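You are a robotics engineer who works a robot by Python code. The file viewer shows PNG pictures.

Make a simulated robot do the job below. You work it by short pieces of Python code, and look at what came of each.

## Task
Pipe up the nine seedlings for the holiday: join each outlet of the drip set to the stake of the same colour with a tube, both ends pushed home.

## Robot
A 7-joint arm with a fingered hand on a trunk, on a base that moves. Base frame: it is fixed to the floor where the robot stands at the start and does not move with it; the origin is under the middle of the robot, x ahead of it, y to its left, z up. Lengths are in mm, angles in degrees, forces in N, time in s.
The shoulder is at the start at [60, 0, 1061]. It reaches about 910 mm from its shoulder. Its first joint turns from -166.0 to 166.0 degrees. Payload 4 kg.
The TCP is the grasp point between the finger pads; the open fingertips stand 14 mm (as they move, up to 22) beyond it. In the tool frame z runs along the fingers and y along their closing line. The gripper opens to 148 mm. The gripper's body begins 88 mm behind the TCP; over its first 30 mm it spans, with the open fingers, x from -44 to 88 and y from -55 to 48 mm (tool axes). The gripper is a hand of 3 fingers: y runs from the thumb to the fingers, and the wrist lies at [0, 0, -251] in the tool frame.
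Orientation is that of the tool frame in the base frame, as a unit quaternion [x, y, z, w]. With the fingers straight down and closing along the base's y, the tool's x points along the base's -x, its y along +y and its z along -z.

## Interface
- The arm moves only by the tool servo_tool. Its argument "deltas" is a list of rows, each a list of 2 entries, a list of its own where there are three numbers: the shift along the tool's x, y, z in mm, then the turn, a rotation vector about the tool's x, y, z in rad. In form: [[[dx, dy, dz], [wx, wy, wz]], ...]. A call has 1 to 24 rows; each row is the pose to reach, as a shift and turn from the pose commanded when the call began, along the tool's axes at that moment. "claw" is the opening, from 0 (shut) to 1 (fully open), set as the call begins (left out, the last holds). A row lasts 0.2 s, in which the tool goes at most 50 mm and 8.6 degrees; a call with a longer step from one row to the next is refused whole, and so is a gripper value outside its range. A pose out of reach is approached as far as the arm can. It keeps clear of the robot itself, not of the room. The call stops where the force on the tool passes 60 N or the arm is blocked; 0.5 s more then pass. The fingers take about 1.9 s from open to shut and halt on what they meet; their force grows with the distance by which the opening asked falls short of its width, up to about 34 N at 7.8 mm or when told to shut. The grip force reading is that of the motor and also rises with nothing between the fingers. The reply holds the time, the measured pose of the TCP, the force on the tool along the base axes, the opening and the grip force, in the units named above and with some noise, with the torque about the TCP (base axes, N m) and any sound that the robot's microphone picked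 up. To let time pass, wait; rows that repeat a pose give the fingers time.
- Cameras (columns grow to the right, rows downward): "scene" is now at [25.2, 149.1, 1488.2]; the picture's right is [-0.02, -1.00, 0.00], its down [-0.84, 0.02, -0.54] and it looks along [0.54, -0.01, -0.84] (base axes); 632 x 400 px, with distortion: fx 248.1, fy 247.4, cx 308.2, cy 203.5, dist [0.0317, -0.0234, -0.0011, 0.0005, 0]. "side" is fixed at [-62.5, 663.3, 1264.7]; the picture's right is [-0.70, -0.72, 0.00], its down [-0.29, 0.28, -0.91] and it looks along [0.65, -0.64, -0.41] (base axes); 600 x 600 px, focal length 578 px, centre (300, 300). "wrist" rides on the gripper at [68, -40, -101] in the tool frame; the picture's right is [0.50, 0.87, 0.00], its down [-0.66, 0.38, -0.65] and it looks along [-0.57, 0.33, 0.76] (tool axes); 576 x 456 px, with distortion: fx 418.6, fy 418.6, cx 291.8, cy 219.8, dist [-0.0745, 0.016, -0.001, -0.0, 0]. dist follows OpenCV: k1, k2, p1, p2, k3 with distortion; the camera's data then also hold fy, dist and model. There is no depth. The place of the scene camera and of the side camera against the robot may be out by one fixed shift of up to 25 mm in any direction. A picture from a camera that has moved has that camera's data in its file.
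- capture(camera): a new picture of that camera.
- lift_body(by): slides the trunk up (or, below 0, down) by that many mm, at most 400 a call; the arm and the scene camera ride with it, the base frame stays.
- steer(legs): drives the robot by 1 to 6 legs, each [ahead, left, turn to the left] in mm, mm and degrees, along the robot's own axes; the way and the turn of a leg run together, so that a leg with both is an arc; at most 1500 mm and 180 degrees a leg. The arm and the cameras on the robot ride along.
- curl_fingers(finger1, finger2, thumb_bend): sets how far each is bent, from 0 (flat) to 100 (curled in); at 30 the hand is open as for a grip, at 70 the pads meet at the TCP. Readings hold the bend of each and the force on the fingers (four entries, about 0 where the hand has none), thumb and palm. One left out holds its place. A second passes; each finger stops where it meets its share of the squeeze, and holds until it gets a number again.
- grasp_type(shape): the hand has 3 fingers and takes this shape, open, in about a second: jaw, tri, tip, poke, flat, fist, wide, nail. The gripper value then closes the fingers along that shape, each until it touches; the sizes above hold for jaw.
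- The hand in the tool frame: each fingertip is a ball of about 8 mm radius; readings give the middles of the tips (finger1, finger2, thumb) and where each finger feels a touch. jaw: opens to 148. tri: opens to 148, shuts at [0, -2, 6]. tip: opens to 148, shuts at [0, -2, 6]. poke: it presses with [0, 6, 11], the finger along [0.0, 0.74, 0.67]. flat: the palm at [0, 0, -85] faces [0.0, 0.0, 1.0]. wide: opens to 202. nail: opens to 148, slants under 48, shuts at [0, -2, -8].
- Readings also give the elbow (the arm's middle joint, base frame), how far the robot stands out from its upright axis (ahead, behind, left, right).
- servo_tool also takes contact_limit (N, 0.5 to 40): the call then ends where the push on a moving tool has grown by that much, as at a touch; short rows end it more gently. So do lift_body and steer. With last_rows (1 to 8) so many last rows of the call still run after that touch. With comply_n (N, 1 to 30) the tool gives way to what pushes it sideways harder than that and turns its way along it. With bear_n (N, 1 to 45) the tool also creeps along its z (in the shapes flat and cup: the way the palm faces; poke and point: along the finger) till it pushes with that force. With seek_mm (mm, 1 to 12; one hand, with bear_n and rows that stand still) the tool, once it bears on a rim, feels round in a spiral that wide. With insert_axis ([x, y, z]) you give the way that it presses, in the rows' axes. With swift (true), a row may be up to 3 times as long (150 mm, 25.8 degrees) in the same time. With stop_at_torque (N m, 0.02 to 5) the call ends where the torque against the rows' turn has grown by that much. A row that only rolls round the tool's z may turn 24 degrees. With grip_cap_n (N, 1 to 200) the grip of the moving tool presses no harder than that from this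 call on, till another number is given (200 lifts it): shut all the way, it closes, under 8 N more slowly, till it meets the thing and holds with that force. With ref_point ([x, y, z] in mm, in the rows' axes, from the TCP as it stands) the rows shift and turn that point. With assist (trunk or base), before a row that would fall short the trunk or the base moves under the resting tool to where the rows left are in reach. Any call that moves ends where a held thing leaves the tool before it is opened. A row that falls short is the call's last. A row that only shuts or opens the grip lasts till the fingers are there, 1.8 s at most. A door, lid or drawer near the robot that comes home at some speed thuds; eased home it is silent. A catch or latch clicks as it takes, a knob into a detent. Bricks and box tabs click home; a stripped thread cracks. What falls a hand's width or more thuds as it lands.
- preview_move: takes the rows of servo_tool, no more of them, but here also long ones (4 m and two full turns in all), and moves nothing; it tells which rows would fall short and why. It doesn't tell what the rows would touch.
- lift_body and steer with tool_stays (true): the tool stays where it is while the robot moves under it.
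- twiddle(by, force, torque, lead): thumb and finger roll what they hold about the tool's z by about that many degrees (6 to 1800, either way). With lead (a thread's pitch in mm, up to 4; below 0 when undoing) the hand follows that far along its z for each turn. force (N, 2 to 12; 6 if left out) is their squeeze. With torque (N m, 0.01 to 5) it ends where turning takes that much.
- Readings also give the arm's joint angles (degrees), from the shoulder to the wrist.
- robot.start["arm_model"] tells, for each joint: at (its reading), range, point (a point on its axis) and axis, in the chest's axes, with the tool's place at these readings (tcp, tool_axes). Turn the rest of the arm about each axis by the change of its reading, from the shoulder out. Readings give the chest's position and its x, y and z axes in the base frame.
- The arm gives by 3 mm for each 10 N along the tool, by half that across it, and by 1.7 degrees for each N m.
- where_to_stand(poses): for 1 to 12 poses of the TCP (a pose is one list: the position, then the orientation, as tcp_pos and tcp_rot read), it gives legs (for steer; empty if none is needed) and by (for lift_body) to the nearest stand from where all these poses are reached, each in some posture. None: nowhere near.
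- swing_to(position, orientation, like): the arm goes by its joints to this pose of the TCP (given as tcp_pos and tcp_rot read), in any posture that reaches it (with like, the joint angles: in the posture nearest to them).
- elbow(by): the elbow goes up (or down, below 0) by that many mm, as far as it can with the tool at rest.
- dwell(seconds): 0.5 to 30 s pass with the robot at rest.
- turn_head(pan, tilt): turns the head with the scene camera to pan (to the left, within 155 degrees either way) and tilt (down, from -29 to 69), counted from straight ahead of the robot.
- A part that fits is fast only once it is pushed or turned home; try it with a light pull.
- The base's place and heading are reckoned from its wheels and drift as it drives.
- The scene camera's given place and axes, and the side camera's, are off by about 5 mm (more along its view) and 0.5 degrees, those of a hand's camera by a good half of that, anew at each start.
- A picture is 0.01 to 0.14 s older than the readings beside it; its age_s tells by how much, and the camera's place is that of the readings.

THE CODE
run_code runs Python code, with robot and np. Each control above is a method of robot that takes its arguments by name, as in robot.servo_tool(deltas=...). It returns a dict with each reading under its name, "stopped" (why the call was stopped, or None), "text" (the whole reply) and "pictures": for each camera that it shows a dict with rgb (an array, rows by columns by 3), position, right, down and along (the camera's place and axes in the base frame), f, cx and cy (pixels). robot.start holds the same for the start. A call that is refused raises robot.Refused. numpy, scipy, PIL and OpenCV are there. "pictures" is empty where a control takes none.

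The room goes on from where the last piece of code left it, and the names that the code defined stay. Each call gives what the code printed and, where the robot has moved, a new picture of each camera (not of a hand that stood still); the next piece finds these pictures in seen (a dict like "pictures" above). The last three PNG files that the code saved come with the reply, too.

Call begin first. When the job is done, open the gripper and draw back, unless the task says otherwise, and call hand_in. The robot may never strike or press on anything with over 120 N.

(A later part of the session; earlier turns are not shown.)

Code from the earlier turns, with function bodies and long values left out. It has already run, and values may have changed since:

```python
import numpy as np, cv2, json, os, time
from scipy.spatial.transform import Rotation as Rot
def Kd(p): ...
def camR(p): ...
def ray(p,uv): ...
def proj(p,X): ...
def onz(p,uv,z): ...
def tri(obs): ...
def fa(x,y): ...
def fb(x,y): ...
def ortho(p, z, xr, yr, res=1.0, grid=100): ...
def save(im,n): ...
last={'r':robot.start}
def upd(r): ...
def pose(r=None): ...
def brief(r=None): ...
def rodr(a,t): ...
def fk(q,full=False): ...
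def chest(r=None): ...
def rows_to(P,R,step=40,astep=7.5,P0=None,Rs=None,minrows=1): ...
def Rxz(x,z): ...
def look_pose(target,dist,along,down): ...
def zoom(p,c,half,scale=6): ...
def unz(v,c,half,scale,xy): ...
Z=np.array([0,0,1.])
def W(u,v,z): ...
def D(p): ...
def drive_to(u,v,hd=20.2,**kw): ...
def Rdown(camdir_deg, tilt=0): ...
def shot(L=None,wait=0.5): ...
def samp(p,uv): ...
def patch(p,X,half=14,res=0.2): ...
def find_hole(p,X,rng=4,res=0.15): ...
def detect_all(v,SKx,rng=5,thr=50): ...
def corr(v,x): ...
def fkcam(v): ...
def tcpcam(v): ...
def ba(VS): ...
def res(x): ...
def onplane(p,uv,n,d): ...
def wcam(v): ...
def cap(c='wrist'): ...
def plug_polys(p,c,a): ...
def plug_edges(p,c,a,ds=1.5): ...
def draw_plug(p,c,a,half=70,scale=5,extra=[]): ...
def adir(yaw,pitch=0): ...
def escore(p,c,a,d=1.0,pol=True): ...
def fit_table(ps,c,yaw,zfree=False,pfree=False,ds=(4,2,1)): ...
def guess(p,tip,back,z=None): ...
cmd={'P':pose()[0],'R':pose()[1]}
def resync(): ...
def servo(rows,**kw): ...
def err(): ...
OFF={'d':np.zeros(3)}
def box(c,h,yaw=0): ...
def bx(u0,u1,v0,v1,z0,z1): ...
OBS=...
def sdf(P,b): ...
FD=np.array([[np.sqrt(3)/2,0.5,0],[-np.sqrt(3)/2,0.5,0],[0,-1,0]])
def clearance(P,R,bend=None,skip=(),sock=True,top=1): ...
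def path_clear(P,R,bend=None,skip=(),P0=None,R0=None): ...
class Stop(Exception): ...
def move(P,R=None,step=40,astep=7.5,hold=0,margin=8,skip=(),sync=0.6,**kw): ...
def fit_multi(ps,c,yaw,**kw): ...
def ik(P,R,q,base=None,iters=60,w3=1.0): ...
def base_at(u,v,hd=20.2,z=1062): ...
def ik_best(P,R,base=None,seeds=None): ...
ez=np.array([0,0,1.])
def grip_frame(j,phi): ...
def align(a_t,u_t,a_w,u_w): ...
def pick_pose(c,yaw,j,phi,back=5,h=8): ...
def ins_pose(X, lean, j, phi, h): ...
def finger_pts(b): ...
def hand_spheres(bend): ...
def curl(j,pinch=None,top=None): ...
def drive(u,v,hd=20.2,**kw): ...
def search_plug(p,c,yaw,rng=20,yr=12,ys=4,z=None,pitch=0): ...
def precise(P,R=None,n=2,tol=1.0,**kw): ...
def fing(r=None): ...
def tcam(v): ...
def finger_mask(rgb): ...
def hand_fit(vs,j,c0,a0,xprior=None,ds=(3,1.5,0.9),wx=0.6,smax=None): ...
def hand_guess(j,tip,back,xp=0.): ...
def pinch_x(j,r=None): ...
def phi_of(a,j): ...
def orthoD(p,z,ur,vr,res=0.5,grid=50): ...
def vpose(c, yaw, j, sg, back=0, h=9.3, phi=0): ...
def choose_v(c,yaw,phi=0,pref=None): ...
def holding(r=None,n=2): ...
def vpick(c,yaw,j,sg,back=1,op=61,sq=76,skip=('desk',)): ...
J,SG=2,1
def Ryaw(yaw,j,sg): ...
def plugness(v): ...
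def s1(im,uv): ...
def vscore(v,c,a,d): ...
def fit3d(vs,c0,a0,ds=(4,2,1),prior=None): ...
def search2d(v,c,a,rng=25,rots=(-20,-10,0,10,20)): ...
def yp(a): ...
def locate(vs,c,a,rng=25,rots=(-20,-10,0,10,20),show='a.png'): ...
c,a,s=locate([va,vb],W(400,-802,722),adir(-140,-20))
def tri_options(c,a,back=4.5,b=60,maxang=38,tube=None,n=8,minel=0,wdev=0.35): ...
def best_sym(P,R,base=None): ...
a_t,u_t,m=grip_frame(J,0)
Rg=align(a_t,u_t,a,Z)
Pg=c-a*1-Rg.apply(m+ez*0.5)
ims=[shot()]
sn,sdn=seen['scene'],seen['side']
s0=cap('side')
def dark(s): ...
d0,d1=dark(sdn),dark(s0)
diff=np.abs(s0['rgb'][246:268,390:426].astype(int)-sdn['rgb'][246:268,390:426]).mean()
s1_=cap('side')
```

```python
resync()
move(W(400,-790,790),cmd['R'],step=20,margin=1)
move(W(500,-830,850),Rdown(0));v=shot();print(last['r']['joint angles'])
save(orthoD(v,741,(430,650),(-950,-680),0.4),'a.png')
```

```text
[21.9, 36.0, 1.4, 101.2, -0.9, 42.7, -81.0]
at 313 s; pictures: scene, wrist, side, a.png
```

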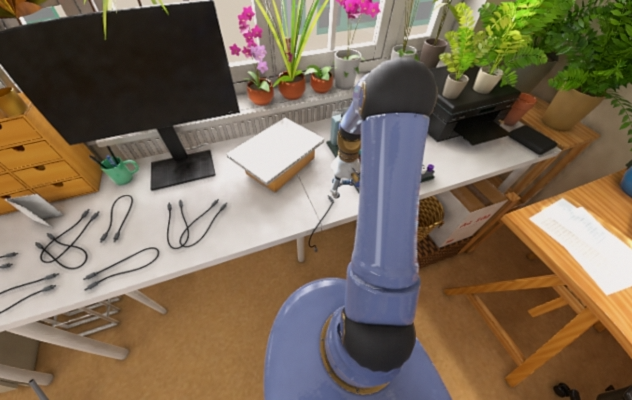

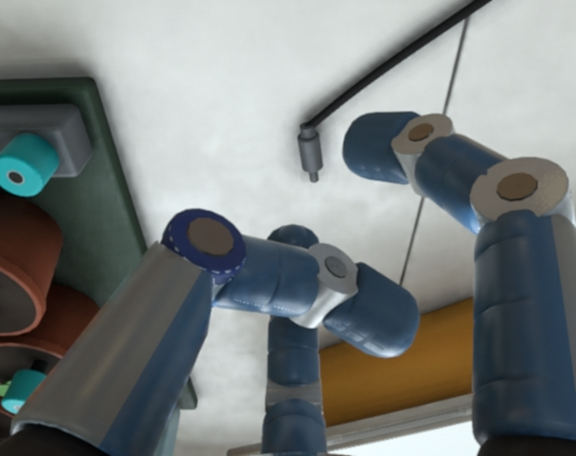

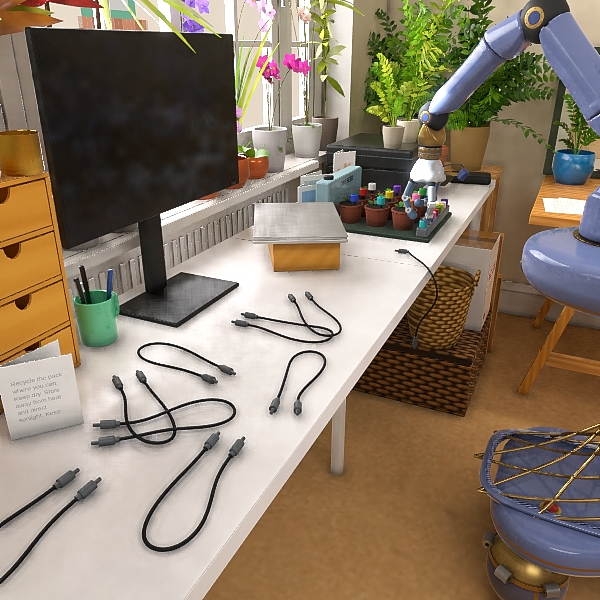

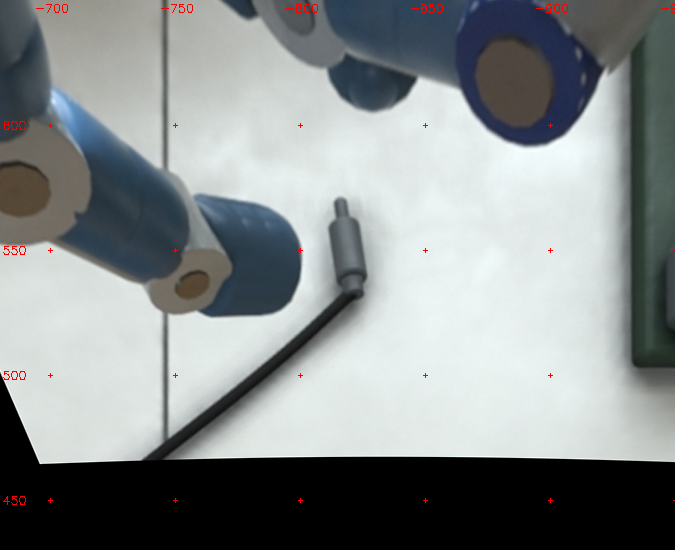

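```python
f=search_plug(v,W(549,-818,741),8,rng=6);print(D(f[0]),f[1:]);cB,yB=f[0],f[1]
for o in choose_v(cB,yB): print(o)
J,SG=2,-1
cB,yB,Rp=vpick(cB,yB,J,SG,back=2)
move(W(480,-790,880),Rp,step=15);s1_=cap('side')
move(W(450,-780,1080),Rp,step=20);fing();s2_=cap('side')
move(W(560,-800,1130),Rp,step=20);upd(robot.dwell(seconds=1));s3_=cap('side')
save(np.hstack([zoom(s,(410,210),(70,130),3) for s in (s1_,s2_,s3_)]),'b.png')
```

```text
[ 548.79 -818.97  741.  ] (np.float64(8.189903294387989), np.float64(0.0), np.float64(0.8611574769020081))
(0, 1, 112, -112, (72.8, 'bar', 'f1_0'), array([ 10.,  54., -11.,  88.,  14.,  39.,  24.]), np.float64(0.0))
(0, -1, 68, 68, (64.7, 'o_cyan', 'cam'), array([  34.,   55.,   22.,   92.,  -29.,   40., -126.]), np.float64(0.0))
(1, 1, 8, 8, (72.8, 'bar', 'f2_0'), array([ 20.,  54.,   3.,  88.,  -4.,  39., -83.]), np.float64(0.0))
(1, -1, 172, -172, (78.8, 'tray', 'f0_0'), array([  6.,  54., -18.,  92.,  24.,  39.,  76.]), np.float64(0.0))
(2, 1, 128, 128, (72.8, 'bar', 'f0_0'), array([  49.,   67.,   51.,   88.,  -60.,   55., -168.]), np.float64(0.0))
(2, -1, 52, -52, (78.8, 'tray', 'f1_0'), array([ 15.,  52.,  -5.,  92.,   6.,  37., -32.]), np.float64(0.0))
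plug [ 549.11 -820.02  741.  ] [9.09 0.   0.35] shift [ 0.32 -1.05  0.  ]
Traceback (most recent call last):
  File "code50", line 5, in <module>
    cB,yB,Rp=vpick(cB,yB,J,SG,back=2)
             ~~~~~^^^^^^^^^^^^^^^^^^^
  File "code41", line 13, in vpick
    if f[3]<0.4: save(im[0],'a.png');raise Stop('poor fit')
                                     ^^^^^^^^^^^^^^^^^^^^^^
Stop: poor fit
at 317 s; pictures: scene, wrist, side, a.png
```

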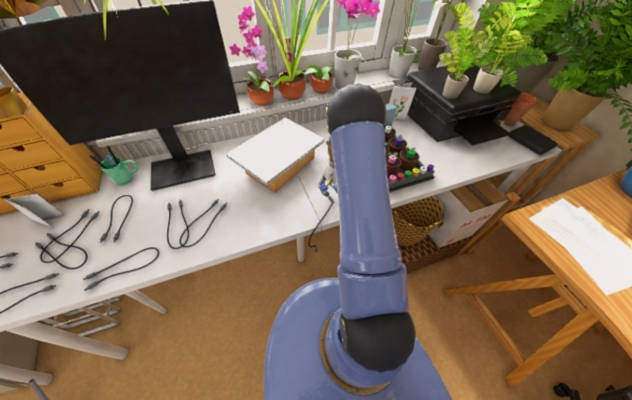

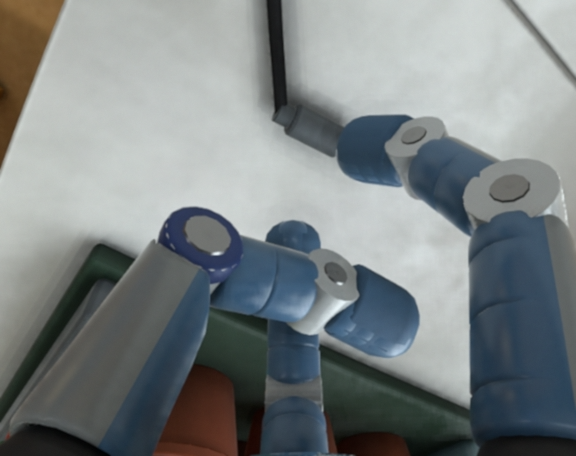

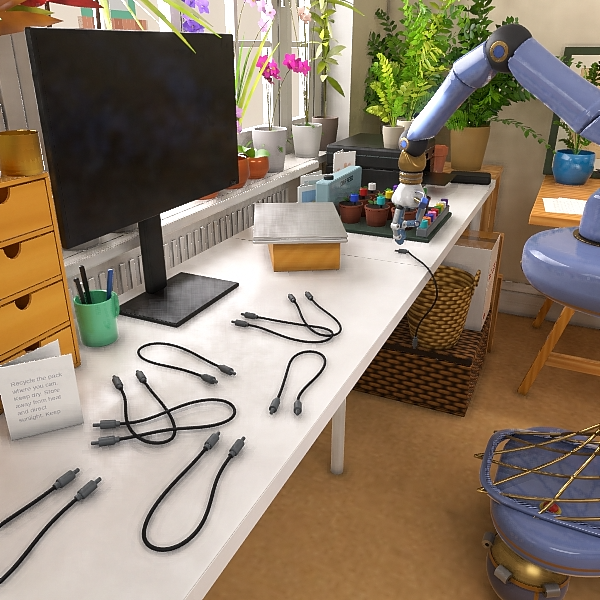

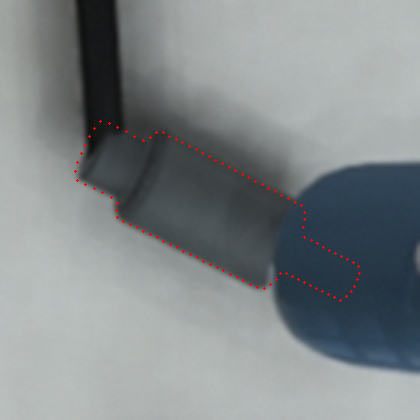

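```python
def vpick(c,yaw,j,sg,back=1,op=61,sq=76,skip=('desk',),thr=0.35,look=True):
    P,R=vpose(c,yaw,j,sg,back)
    if last['r']['bend'][j]<95: curl(j,50,100)
    if abs(last['r']['bend'][(j+1)%3]-op)>0.6: curl(j,op)
    if np.linalg.norm((cmd['P']-P)[:2])>25 or (cmd['R'].inv()*R).magnitude()>0.2:
        if pose()[0][2]<P[2]+70: move(cmd['P']+Z*(P[2]+80-pose()[0][2]))
        move(P+Z*90,R)
    im=[]
    if look:
        move(P+Z*35-R.apply(FD[j])*14,R,skip=skip);v=shot()
        f=search_plug(v,c,yaw,rng=14,yr=8);print('plug',D(f[0]),np.round(f[1:],2),'shift',D(f[0]-c));im=[draw_plug(v,f[0],adir(f[1]),70,3)]
        if f[3]<thr: save(im[0],'a.png');raise Stop('poor fit')
        c,yaw=f[0],f[1];P,R=vpose(c,yaw,j,sg,back)
    precise(P+Z*15,R,skip=skip)
    r=move(P-Z*6,R,step=1.5,contact_limit=2.5,skip=skip);dz=pose()[0][2]-P[2];print('touch dz',round(dz,1));im.append(draw_plug(cap(),c,adir(yaw),70,3))
    if dz>3: fing();save(np.hstack(im),'a.png');raise Stop('early touch')
    curl(j,72);curl(j,sq)
    move(cmd['P']+Z*25,R,step=6,skip=skip);fing();im.append(zoom(cap(),(300,180),70,3));save(np.hstack(im),'a.png')
    if not holding(): raise Stop('not held')
    return c,yaw,R
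_move=move
def move(P,R=None,step=40,astep=7.5,hold=0,margin=8,skip=(),sync=0.6,**kw):
    if R is None: R=cmd['R']
    P=np.array(P,float)
    if margin is not None:
        c=path_clear(P,R,skip=skip)
        if c[0]<margin and c[0]<clearance(cmd['P'],cmd['R'],skip=skip)[0]-0.5: raise Stop('clearance %s'%(c,))
    while True:
        rows=rows_to(P,R,step,astep,cmd['P'],cmd['R'])
        if len(rows)+hold<=24:
            r=servo(rows+[rows[-1]]*hold,**kw); break
        r=servo(rows[:min(24,len(rows)-1)],**kw)
        if r['stopped'] or 'short' in r['text']: break
    p,q=pose(); e=np.linalg.norm(p-P); ea=np.degrees((q.inv()*R).magnitude())
    if sync:
        cmd['P']=cmd['P']+sync*(p-cmd['P']);cmd['R']=Rot.from_rotvec(sync*(q*cmd['R'].inv()).as_rotvec())*cmd['R']
    extra=[l for l in r['text'].split('\n') if any(w in l for w in('sound','heard','click','thud','short','crack'))]
    if extra: print('  >>',extra)
    if 'contact_limit' not in kw and (r['stopped'] or e>7 or ea>2):
        print('  move: stopped',r['stopped'],'err',round(e,1),round(ea,1))
        if r['stopped'] or e>15 or ea>5: print(r['joint angles']);raise Stop('move failed')
    return r
cB,yB,Rp=vpick(cB,yB,J,SG,back=2)
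move(W(480,-790,880),Rp,step=15);s1_=cap('side')
move(W(450,-780,1080),Rp,step=20);fing();s2_=cap('side')
move(W(560,-800,1130),Rp,step=20);upd(robot.dwell(seconds=1));s3_=cap('side')
save(np.hstack([zoom(s,(410,210),(70,130),3) for s in (s1_,s2_,s3_)]),'b.png')
```

```text
plug [ 549.05 -819.84  741.  ] [8.61 0.   0.56] shift [ 0.26 -0.87  0.  ]
touch dz -0.9
  bend [71.0, 67.0, 100.0] tips [[9.4, -1.2, 4.4], [-12.3, 6.1, 6.6], [0.1, 27.4, -38.5]] touch [[4.5, 0.0, 7.2], [-7.1, 5.0, 7.9], None] ff [7.1, 6.5, 0.1, 0.0, 0.0, 0.0] F [0.0, 0.4, 0.2] gf 6.8
  bend [71.0, 67.0, 100.0] tips [[8.0, -1.2, 4.1], [-12.3, 6.1, 6.6], [-0.1, 28.8, -38.3]] touch [[3.6, 1.6, 7.4], [-6.9, 4.2, 8.4], None] ff [7.0, 6.3, 0.0, 0.1, 0.0, 0.1] F [-1.1, 0.9, -0.1] gf 6.6
at 337 s; pictures: scene, wrist, side, a.png, b.png
```

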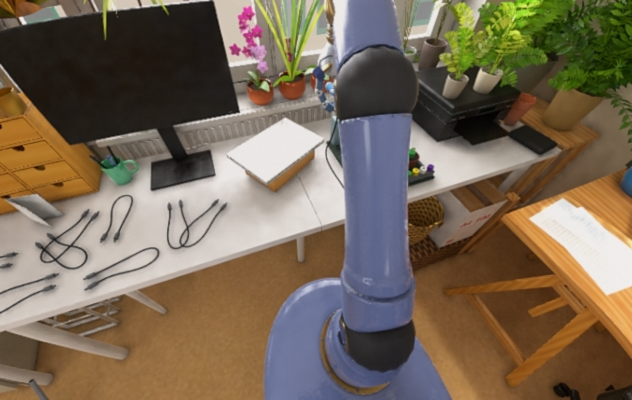

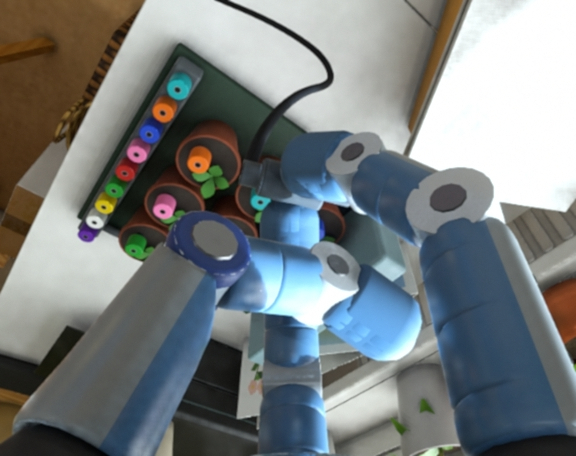

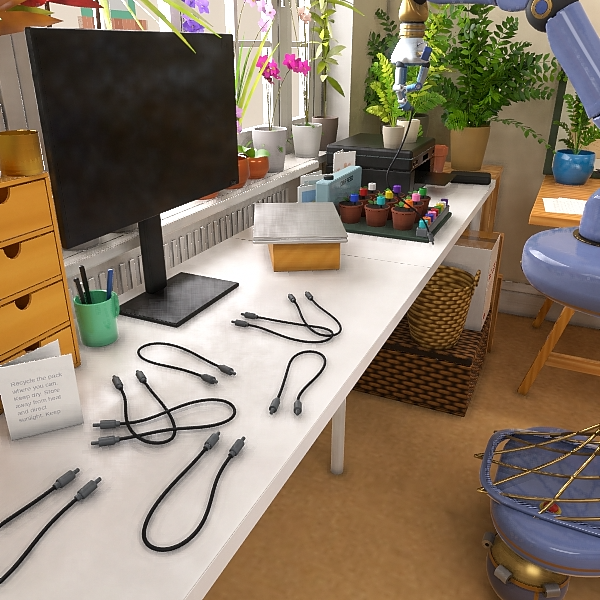

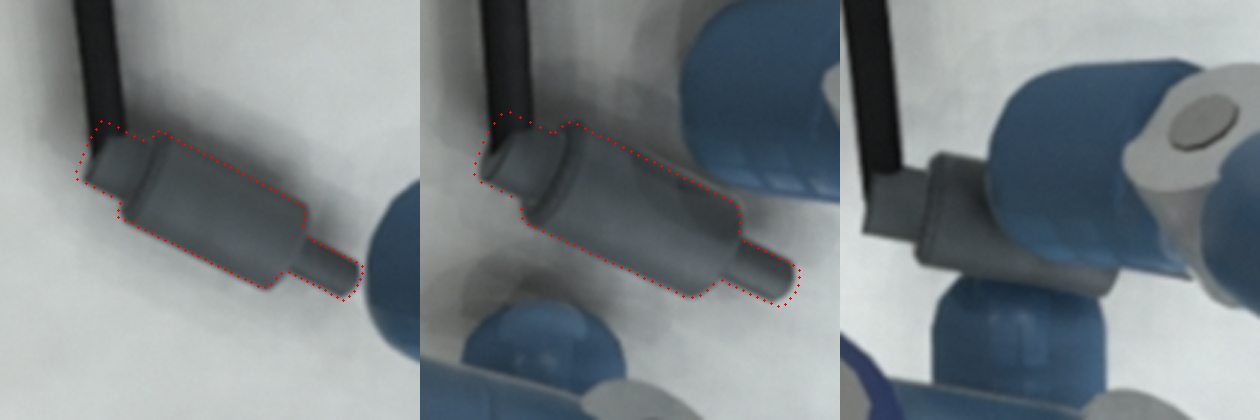

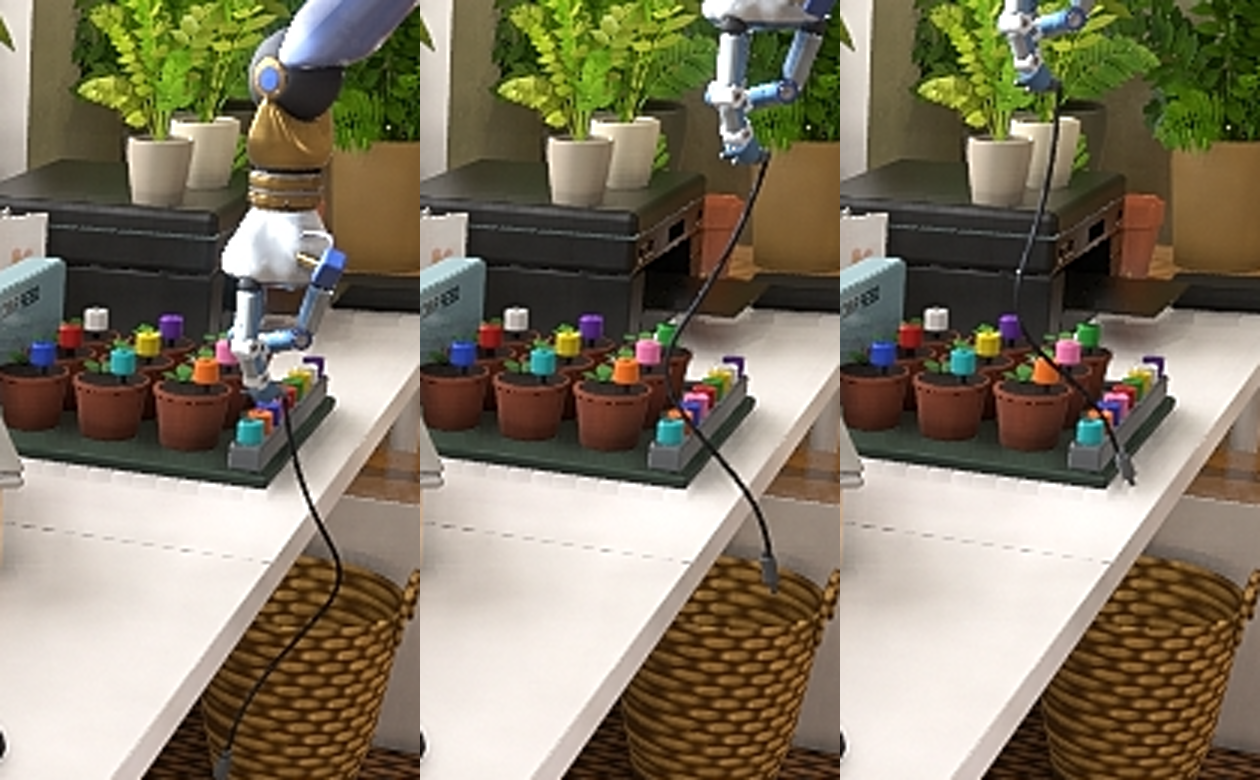

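```python
move(W(610,-810,1130),Rp,step=20);move(W(600,-800,1050),Rp,step=15);s1_=cap('side')
move(W(560,-760,900),Rp,step=15);fing();s2_=cap('side')
save(np.hstack([zoom(s,(390,210),(70,110),3) for s in (s1_,s2_)]),'b.png')
```

```text
bend [71.0, 67.0, 100.0] tips [[8.1, 0.4, 3.9], [-12.8, 5.1, 5.8], [-0.1, 28.8, -38.3]] touch [[3.0, 1.3, 8.3], [-7.4, 3.3, 6.7], None] ff [6.1, 5.7, 0.1, 0.0, 0.1, 0.0] F [0.2, -0.4, -0.3] gf 6.1
at 349 s; pictures: scene, wrist, side, b.png
```

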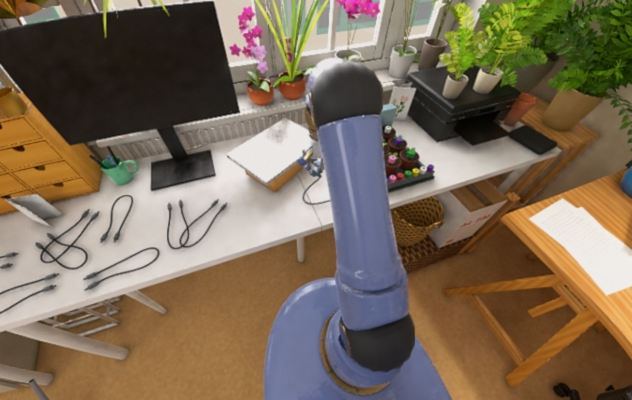

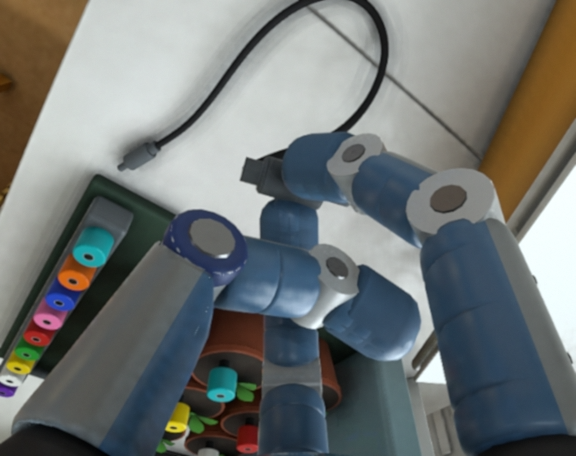

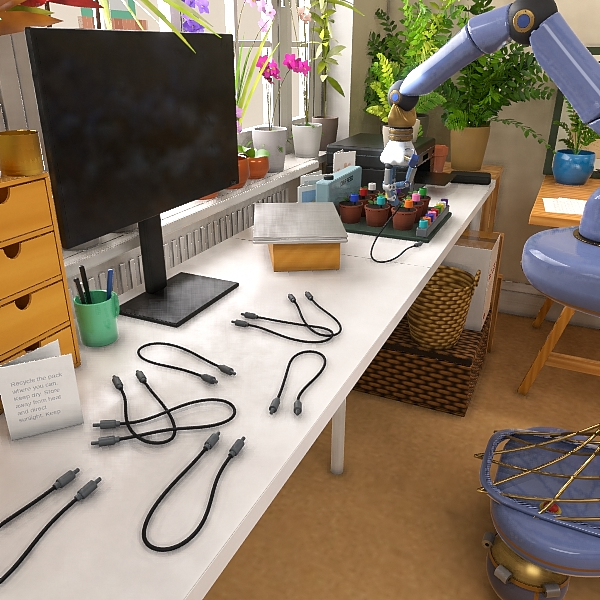

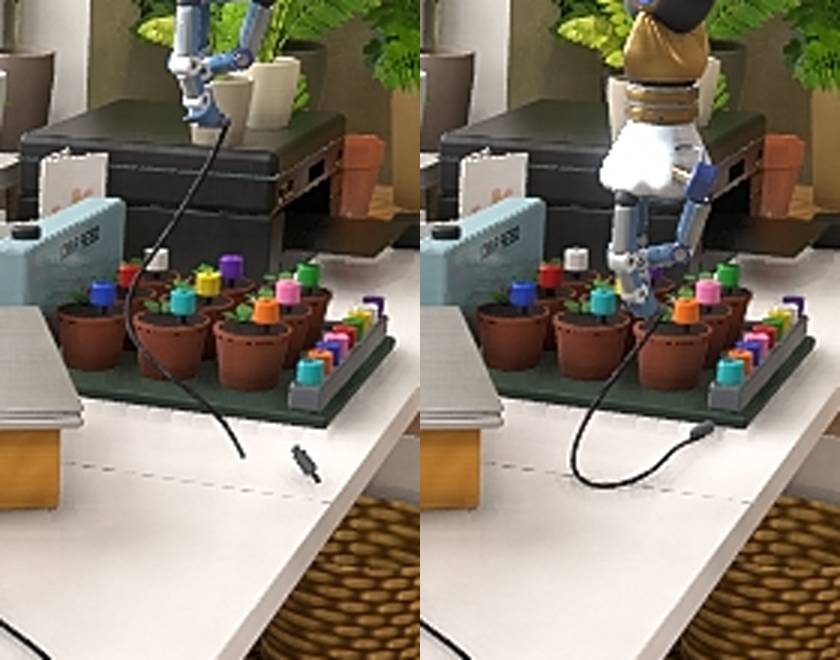

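```python
move(W(490,-660,860),Rp,step=15);move(W(440,-640,790),Rp,step=15,skip=['desk']);s1_=cap('side')
move(W(425,-650,752),Rp,step=10,margin=2);fing();s2_=cap('side');v=shot()
save(np.hstack([zoom(s,(410,250),(70,60),5) for s in (s1_,s2_)]),'b.png')
```

```text
bend [71.0, 68.0, 100.0] tips [[8.1, 0.4, 3.9], [-12.8, 5.1, 5.8], [0.7, 28.5, -38.8]] touch [[3.6, 1.4, 10.0], [-7.3, 4.4, 7.8], None] ff [6.6, 5.9, 0.0, 0.0, 0.0, 0.0] F [-0.2, 0.3, 0.4] gf 6.2
at 356 s; pictures: scene, wrist, side, b.png
```

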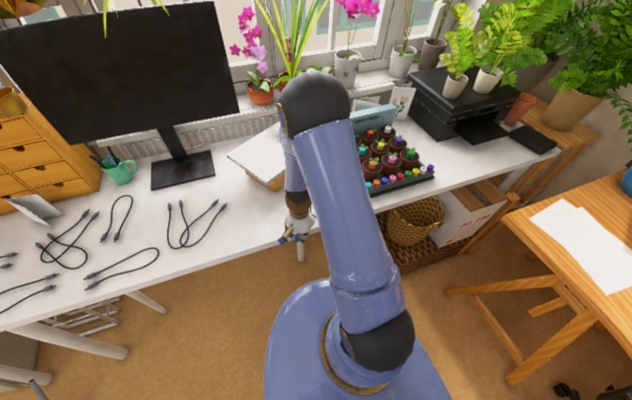

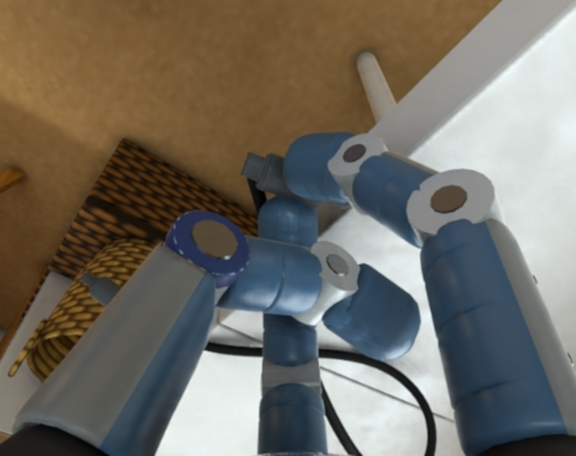

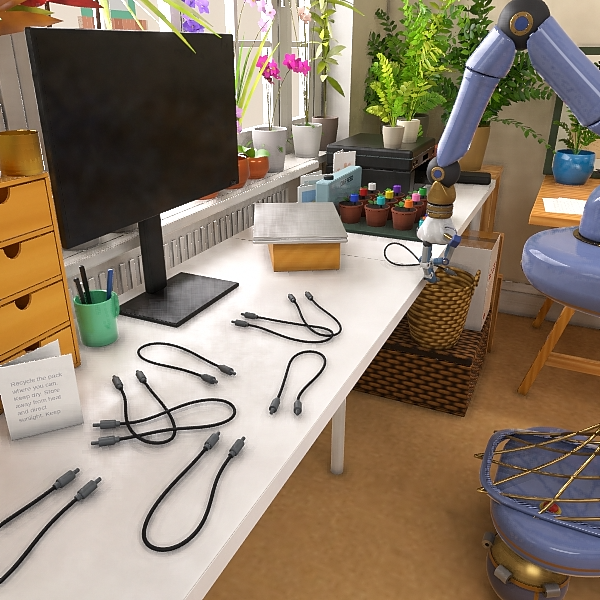

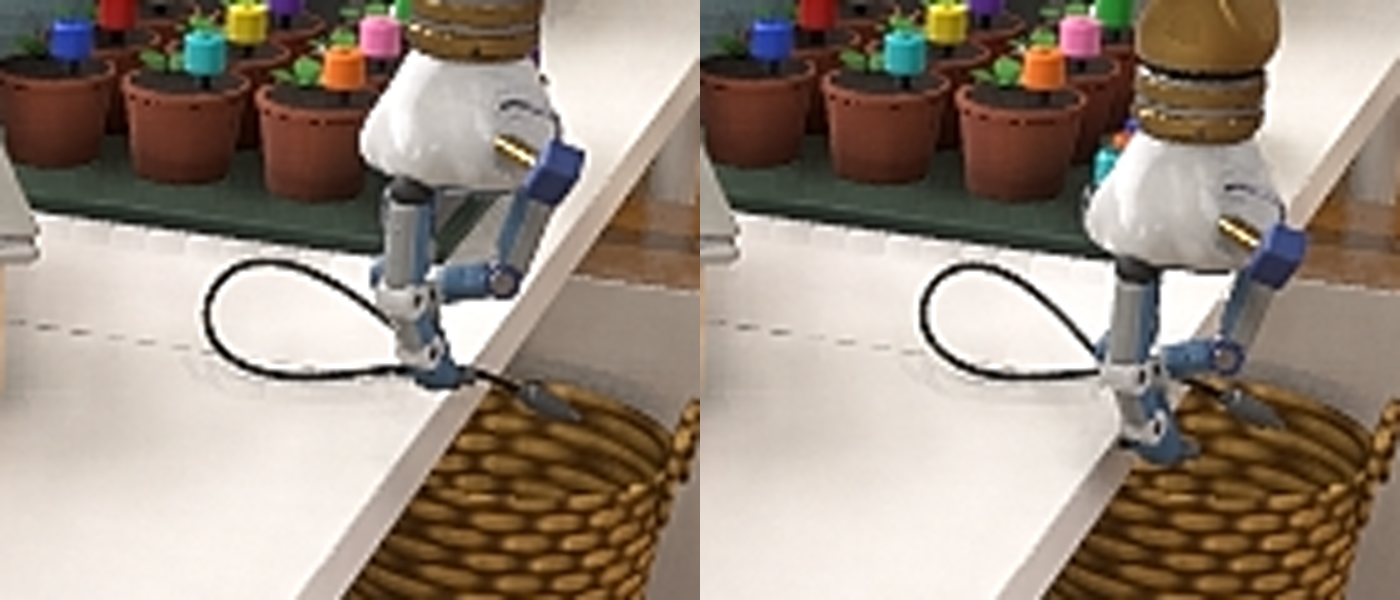

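```python
move(W(470,-690,850),Rp,step=15,margin=2);move(W(540,-760,1130),Rp,step=25);move(W(600,-780,1130),Rp,step=15);upd(robot.dwell(seconds=1));s1_=cap('side')
move(W(600,-780,900),Rp,step=15);fing();s2_=cap('side');v=shot()
save(np.hstack([zoom(s,(390,210),(70,110),3) for s in (s1_,s2_)]),'b.png')
```

```text
>> ['heard: thud']
  move: stopped stopped in row 16: the held thing left the tool; the commanded pose is now the measured one err 30.4 0.3
[5.2, 41.8, -11.7, 74.4, 8.3, 64.8, -26.8]
Traceback (most recent call last):
  File "code54", line 3, in <module>
    move(W(600,-780,900),Rp,step=15);fing();s2_=cap('side');v=shot()
    ~~~~^^^^^^^^^^^^^^^^^^^^^^^^^^^^
  File "code51", line 42, in move
    if r['stopped'] or e>15 or ea>5: print(r['joint angles']);raise Stop('move failed')
                                                              ^^^^^^^^^^^^^^^^^^^^^^^^^
Stop: move failed
at 368 s; pictures: scene, wrist, side
```

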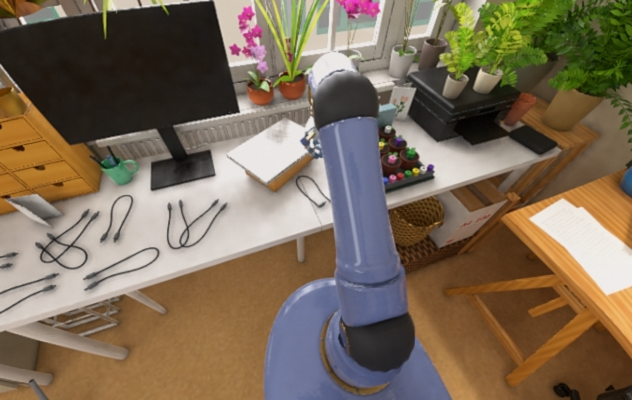

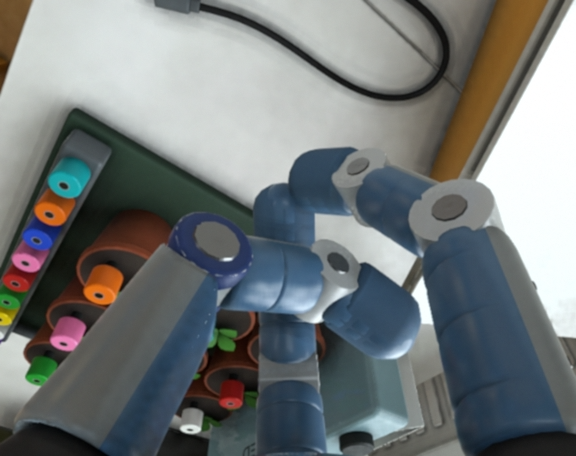

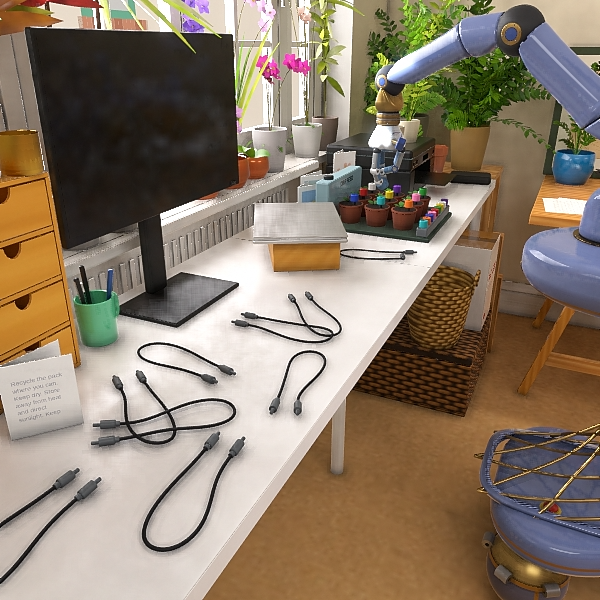

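```python
resync();move(W(520,-780,950),Rdown(0,10));upd(robot.grasp_type(shape='jaw'));v=shot()
save(orthoD(v,740,(430,750),(-950,-620),0.4),'a.png')
```

```text
at 371 s; pictures: scene, wrist, side, a.png
```

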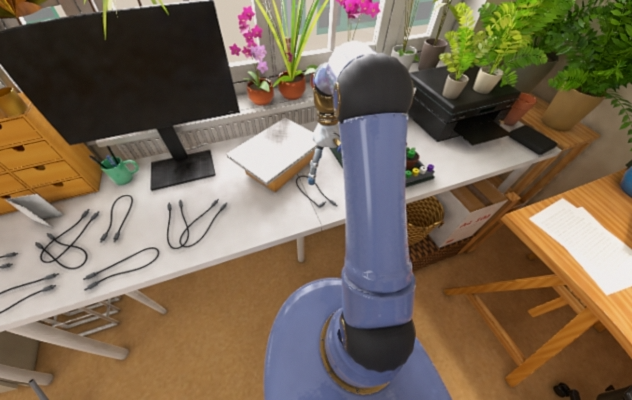

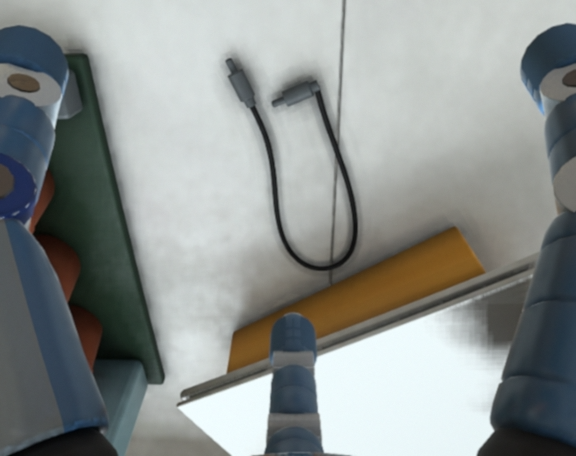

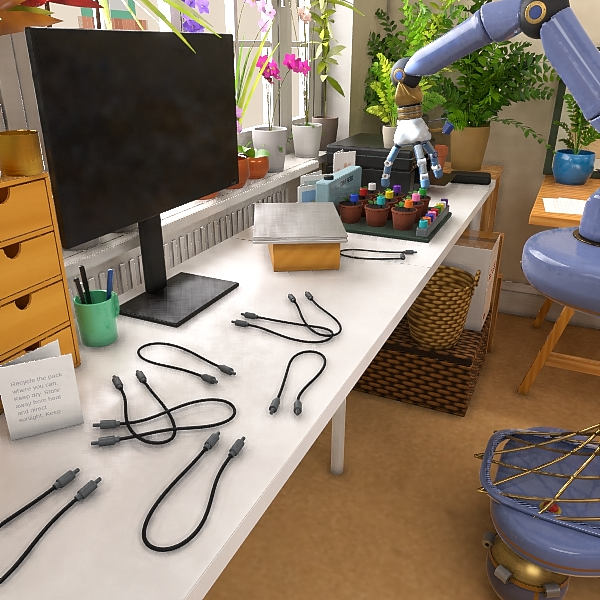

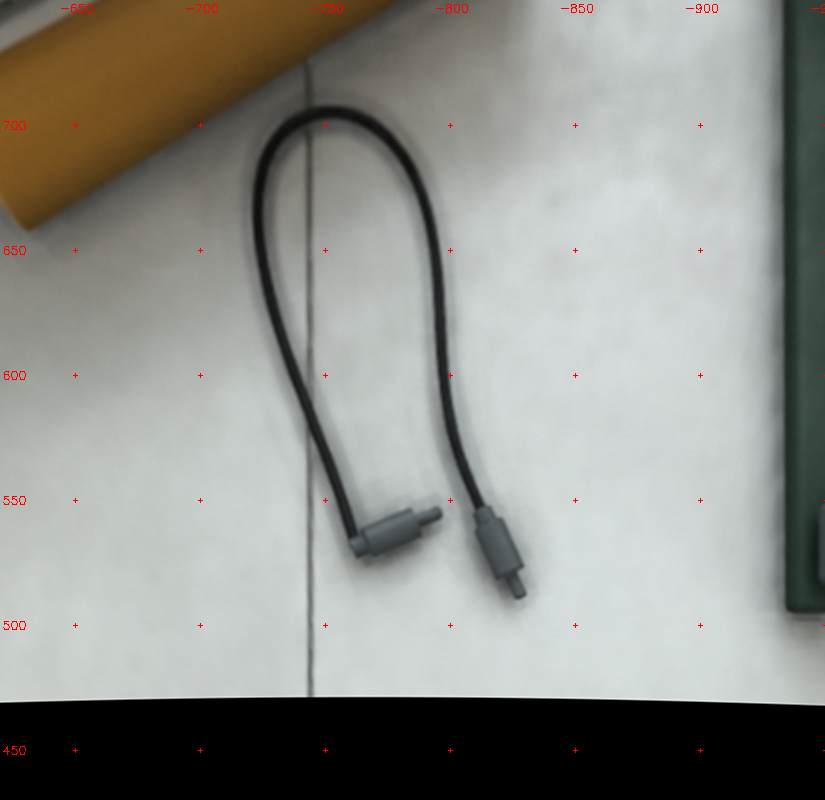

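```python
OFF['d']=W(0,-9,0);OBS['desk']=bx(451,1100,-2000,720,710,735)
t0=time.time()
for al,d,zz,dr in [(20,15,735,6),(20,22,728,12),(30,20,733,8),(30,28,728,13),(40,20,735,6),(40,30,729,12),(60,30,732,9),(90,30,735,6)]:
    c=W(451-d,-700,zz);a=adir(90+al,-dr)
    res_=[]
    for mx in (25,35,45):
        o=tri_options(c,a,b=61,maxang=mx,n=1,wdev=0.01)[0];res_.append((mx,float(o[1]),o[4].tolist()))
    print(al,d,res_)
print(time.time()-t0)
```

```text
20 15 [(25, -7.1, [90.0, -21.8]), (35, 0.7, [80.9, -27.5]), (45, 5.3, [76.0, -30.1])]
20 22 [(25, -0.1, [89.0, -27.4]), (35, 5.2, [74.8, -21.9]), (45, 5.2, [74.8, -21.9])]
30 20 [(25, -13.1, [115.6, -32.7]), (35, 1.8, [90.4, -29.2]), (45, 5.0, [80.1, -34.1])]
30 28 [(25, -6.0, [98.8, -28.4]), (35, 0.9, [88.8, -33.6]), (45, 6.7, [73.8, -24.1])]
40 20 [(25, -14.4, [110.0, -21.8]), (35, -6.3, [110.1, -35.9]), (45, 1.9, [90.9, -32.5])]
40 30 [(25, -10.6, [115.9, -33.4]), (35, -1.4, [99.2, -32.7]), (45, 4.7, [84.1, -23.5])]
60 30 [(25, -14.6, [136.3, -30.5]), (35, -8.7, [129.3, -38.7]), (45, -4.9, [139.6, -53.2])]
90 30 [(25, -12.4, [175.5, -30.6]), (35, -7.8, [173.1, -40.5]), (45, -5.5, [169.9, -50.2])]
29.689605236053467
at 371 s; pictures: none, as the robot has not moved
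```

```python
f=search_plug(v,W(537,-777,741),-70,rng=6);print(D(f[0]),f[1:]);cB,yB=f[0],f[1]
J,SG=2,1
move(W(520,-780,900),Rdown(0));cB,yB,Rp=vpick(cB,yB,J,SG,back=1,sq=75)
move(W(545,-700,765),Rp,step=12,skip=['desk']);move(W(490,-655,765),Rp,step=12,skip=['desk'])
Rs=Ryaw(-120,J,SG)
move(W(415,-660,757),Rs,step=12,skip=['desk']);fing();s2_=cap('side');v=shot()
save(zoom(s2_,(410,255),(70,50),7),'b.png')
```

```text
[ 536.88 -776.37  741.  ] (np.float64(-66.98086669851314), np.float64(0.0), np.float64(0.591020405292511))
plug [ 536.74 -776.63  741.  ] [-67.12   0.     0.5 ] shift [-0.14 -0.26  0.  ]
touch dz -0.6
  bend [68.0, 68.0, 100.0] tips [[11.7, 2.0, 7.1], [-10.6, 2.8, 5.9], [-0.3, 27.6, -38.3]] touch [[5.8, 2.3, 6.2], [-6.3, 2.0, 7.7], None] ff [7.2, 7.3, 0.1, 0.0, 0.0, 0.0] F [0.3, 0.4, -0.1] gf 7.0
  bend [68.0, 69.0, 100.0] tips [[11.7, 2.0, 7.1], [-10.6, 2.8, 5.9], [-0.3, 27.6, -38.3]] touch [[5.5, 2.3, 6.9], [-6.7, 3.2, 6.6], None] ff [7.0, 7.0, 0.0, 0.0, 0.0, 0.1] F [0.2, -0.6, -0.7] gf 7.0
at 393 s; pictures: scene, wrist, side, a.png, b.png
```

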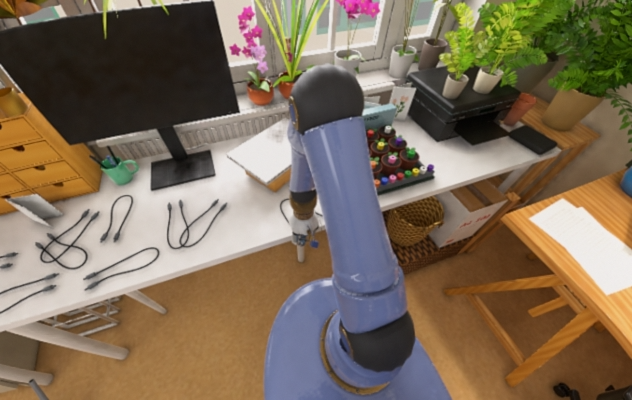

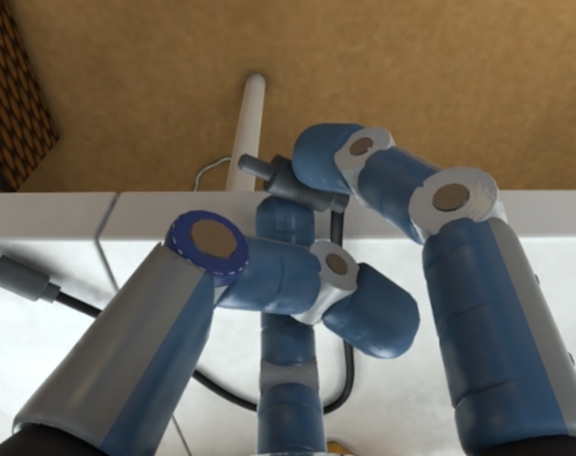

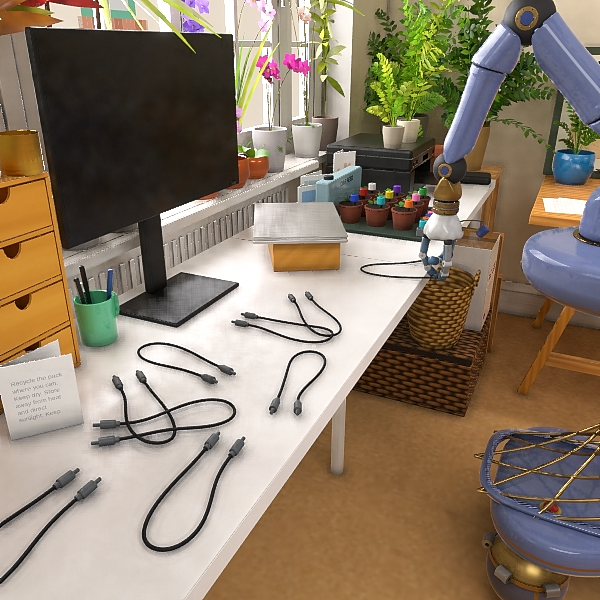

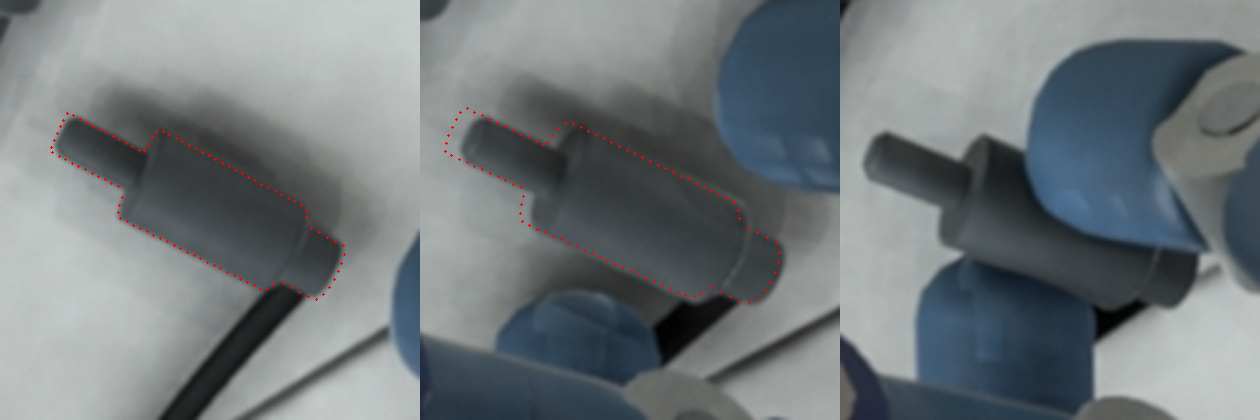

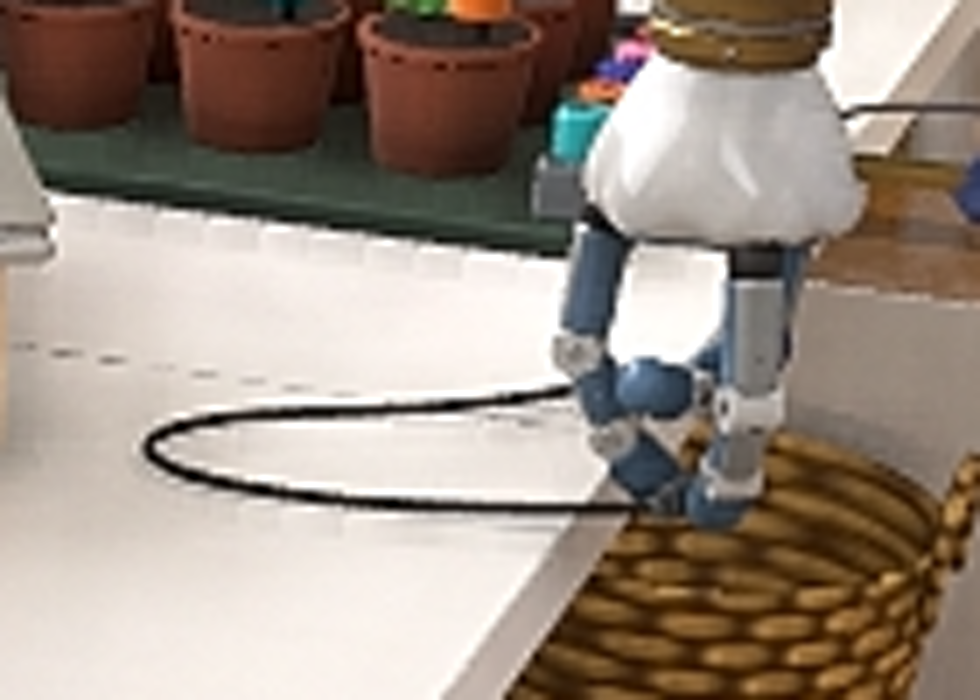

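```python
move(W(412,-660,740),Rs,step=6,skip=['desk'])
curl(J,61);ims=[shot()]
move(cmd['P']+Z*45,step=15,skip=['desk']);upd(robot.grasp_type(shape='jaw'));ims.append(shot(wait=2))
save(np.hstack([w['rgb'] for w in ims]),'a.png')
```

```text
at 400 s; pictures: scene, wrist, side, a.png
```

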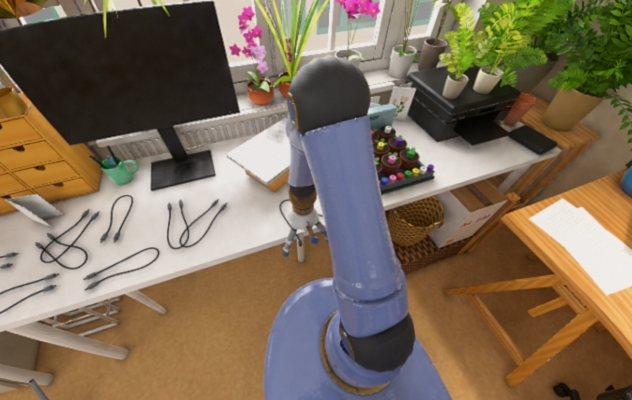

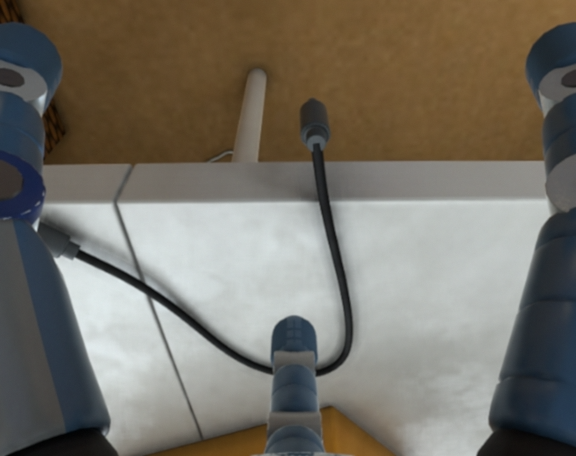

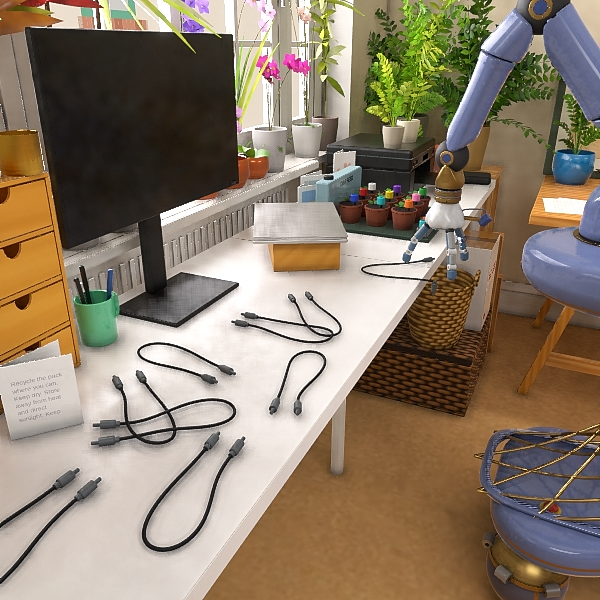

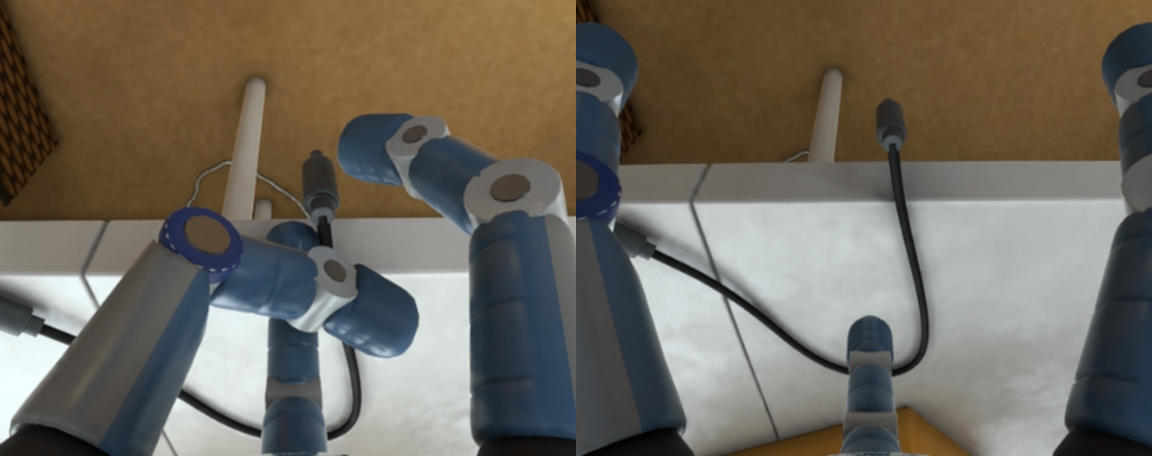

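```python
va=ims[1]
move(W(405,-655,775),Rdown(60),skip=['desk']);vb=shot()
upd(robot.grasp_type(shape='tri'));r=servo([[[0,0,0],[0,0,0]]],claw=0.22);fing()
c,a,s=locate([va,vb],W(423,-648,715),-Z,rots=(0,))
P=c+Z*4.5+Z*6;print(clearance(P,Rdown(60),top=2),last['r']['joint angles'])
```

```text
bend [66.0, 66.0, 61.0] tips [[14.9, 9.4, 4.5], [-15.3, 9.8, 3.8], [0.4, -21.4, 6.0]] touch None ff [0.1, 0.0, 0.0, 0.0, 0.1, 0.0] F [-0.1, -0.4, 0.3] gf 0.1
locate [0.54, 0.55] [array([-0.3, -0.7]), array([-0.4,  0.7])] -> [ 420.24 -648.78  720.64] [ 40.  -85.5] 0.37
[(7.1, 'desk', 'f2_2'), (163.1, 'laptop', 'palm')] [6.7, 33.4, 8.6, 129.5, -15.5, 18.1, -105.6]
at 406 s; pictures: scene, wrist, side, a.png
```

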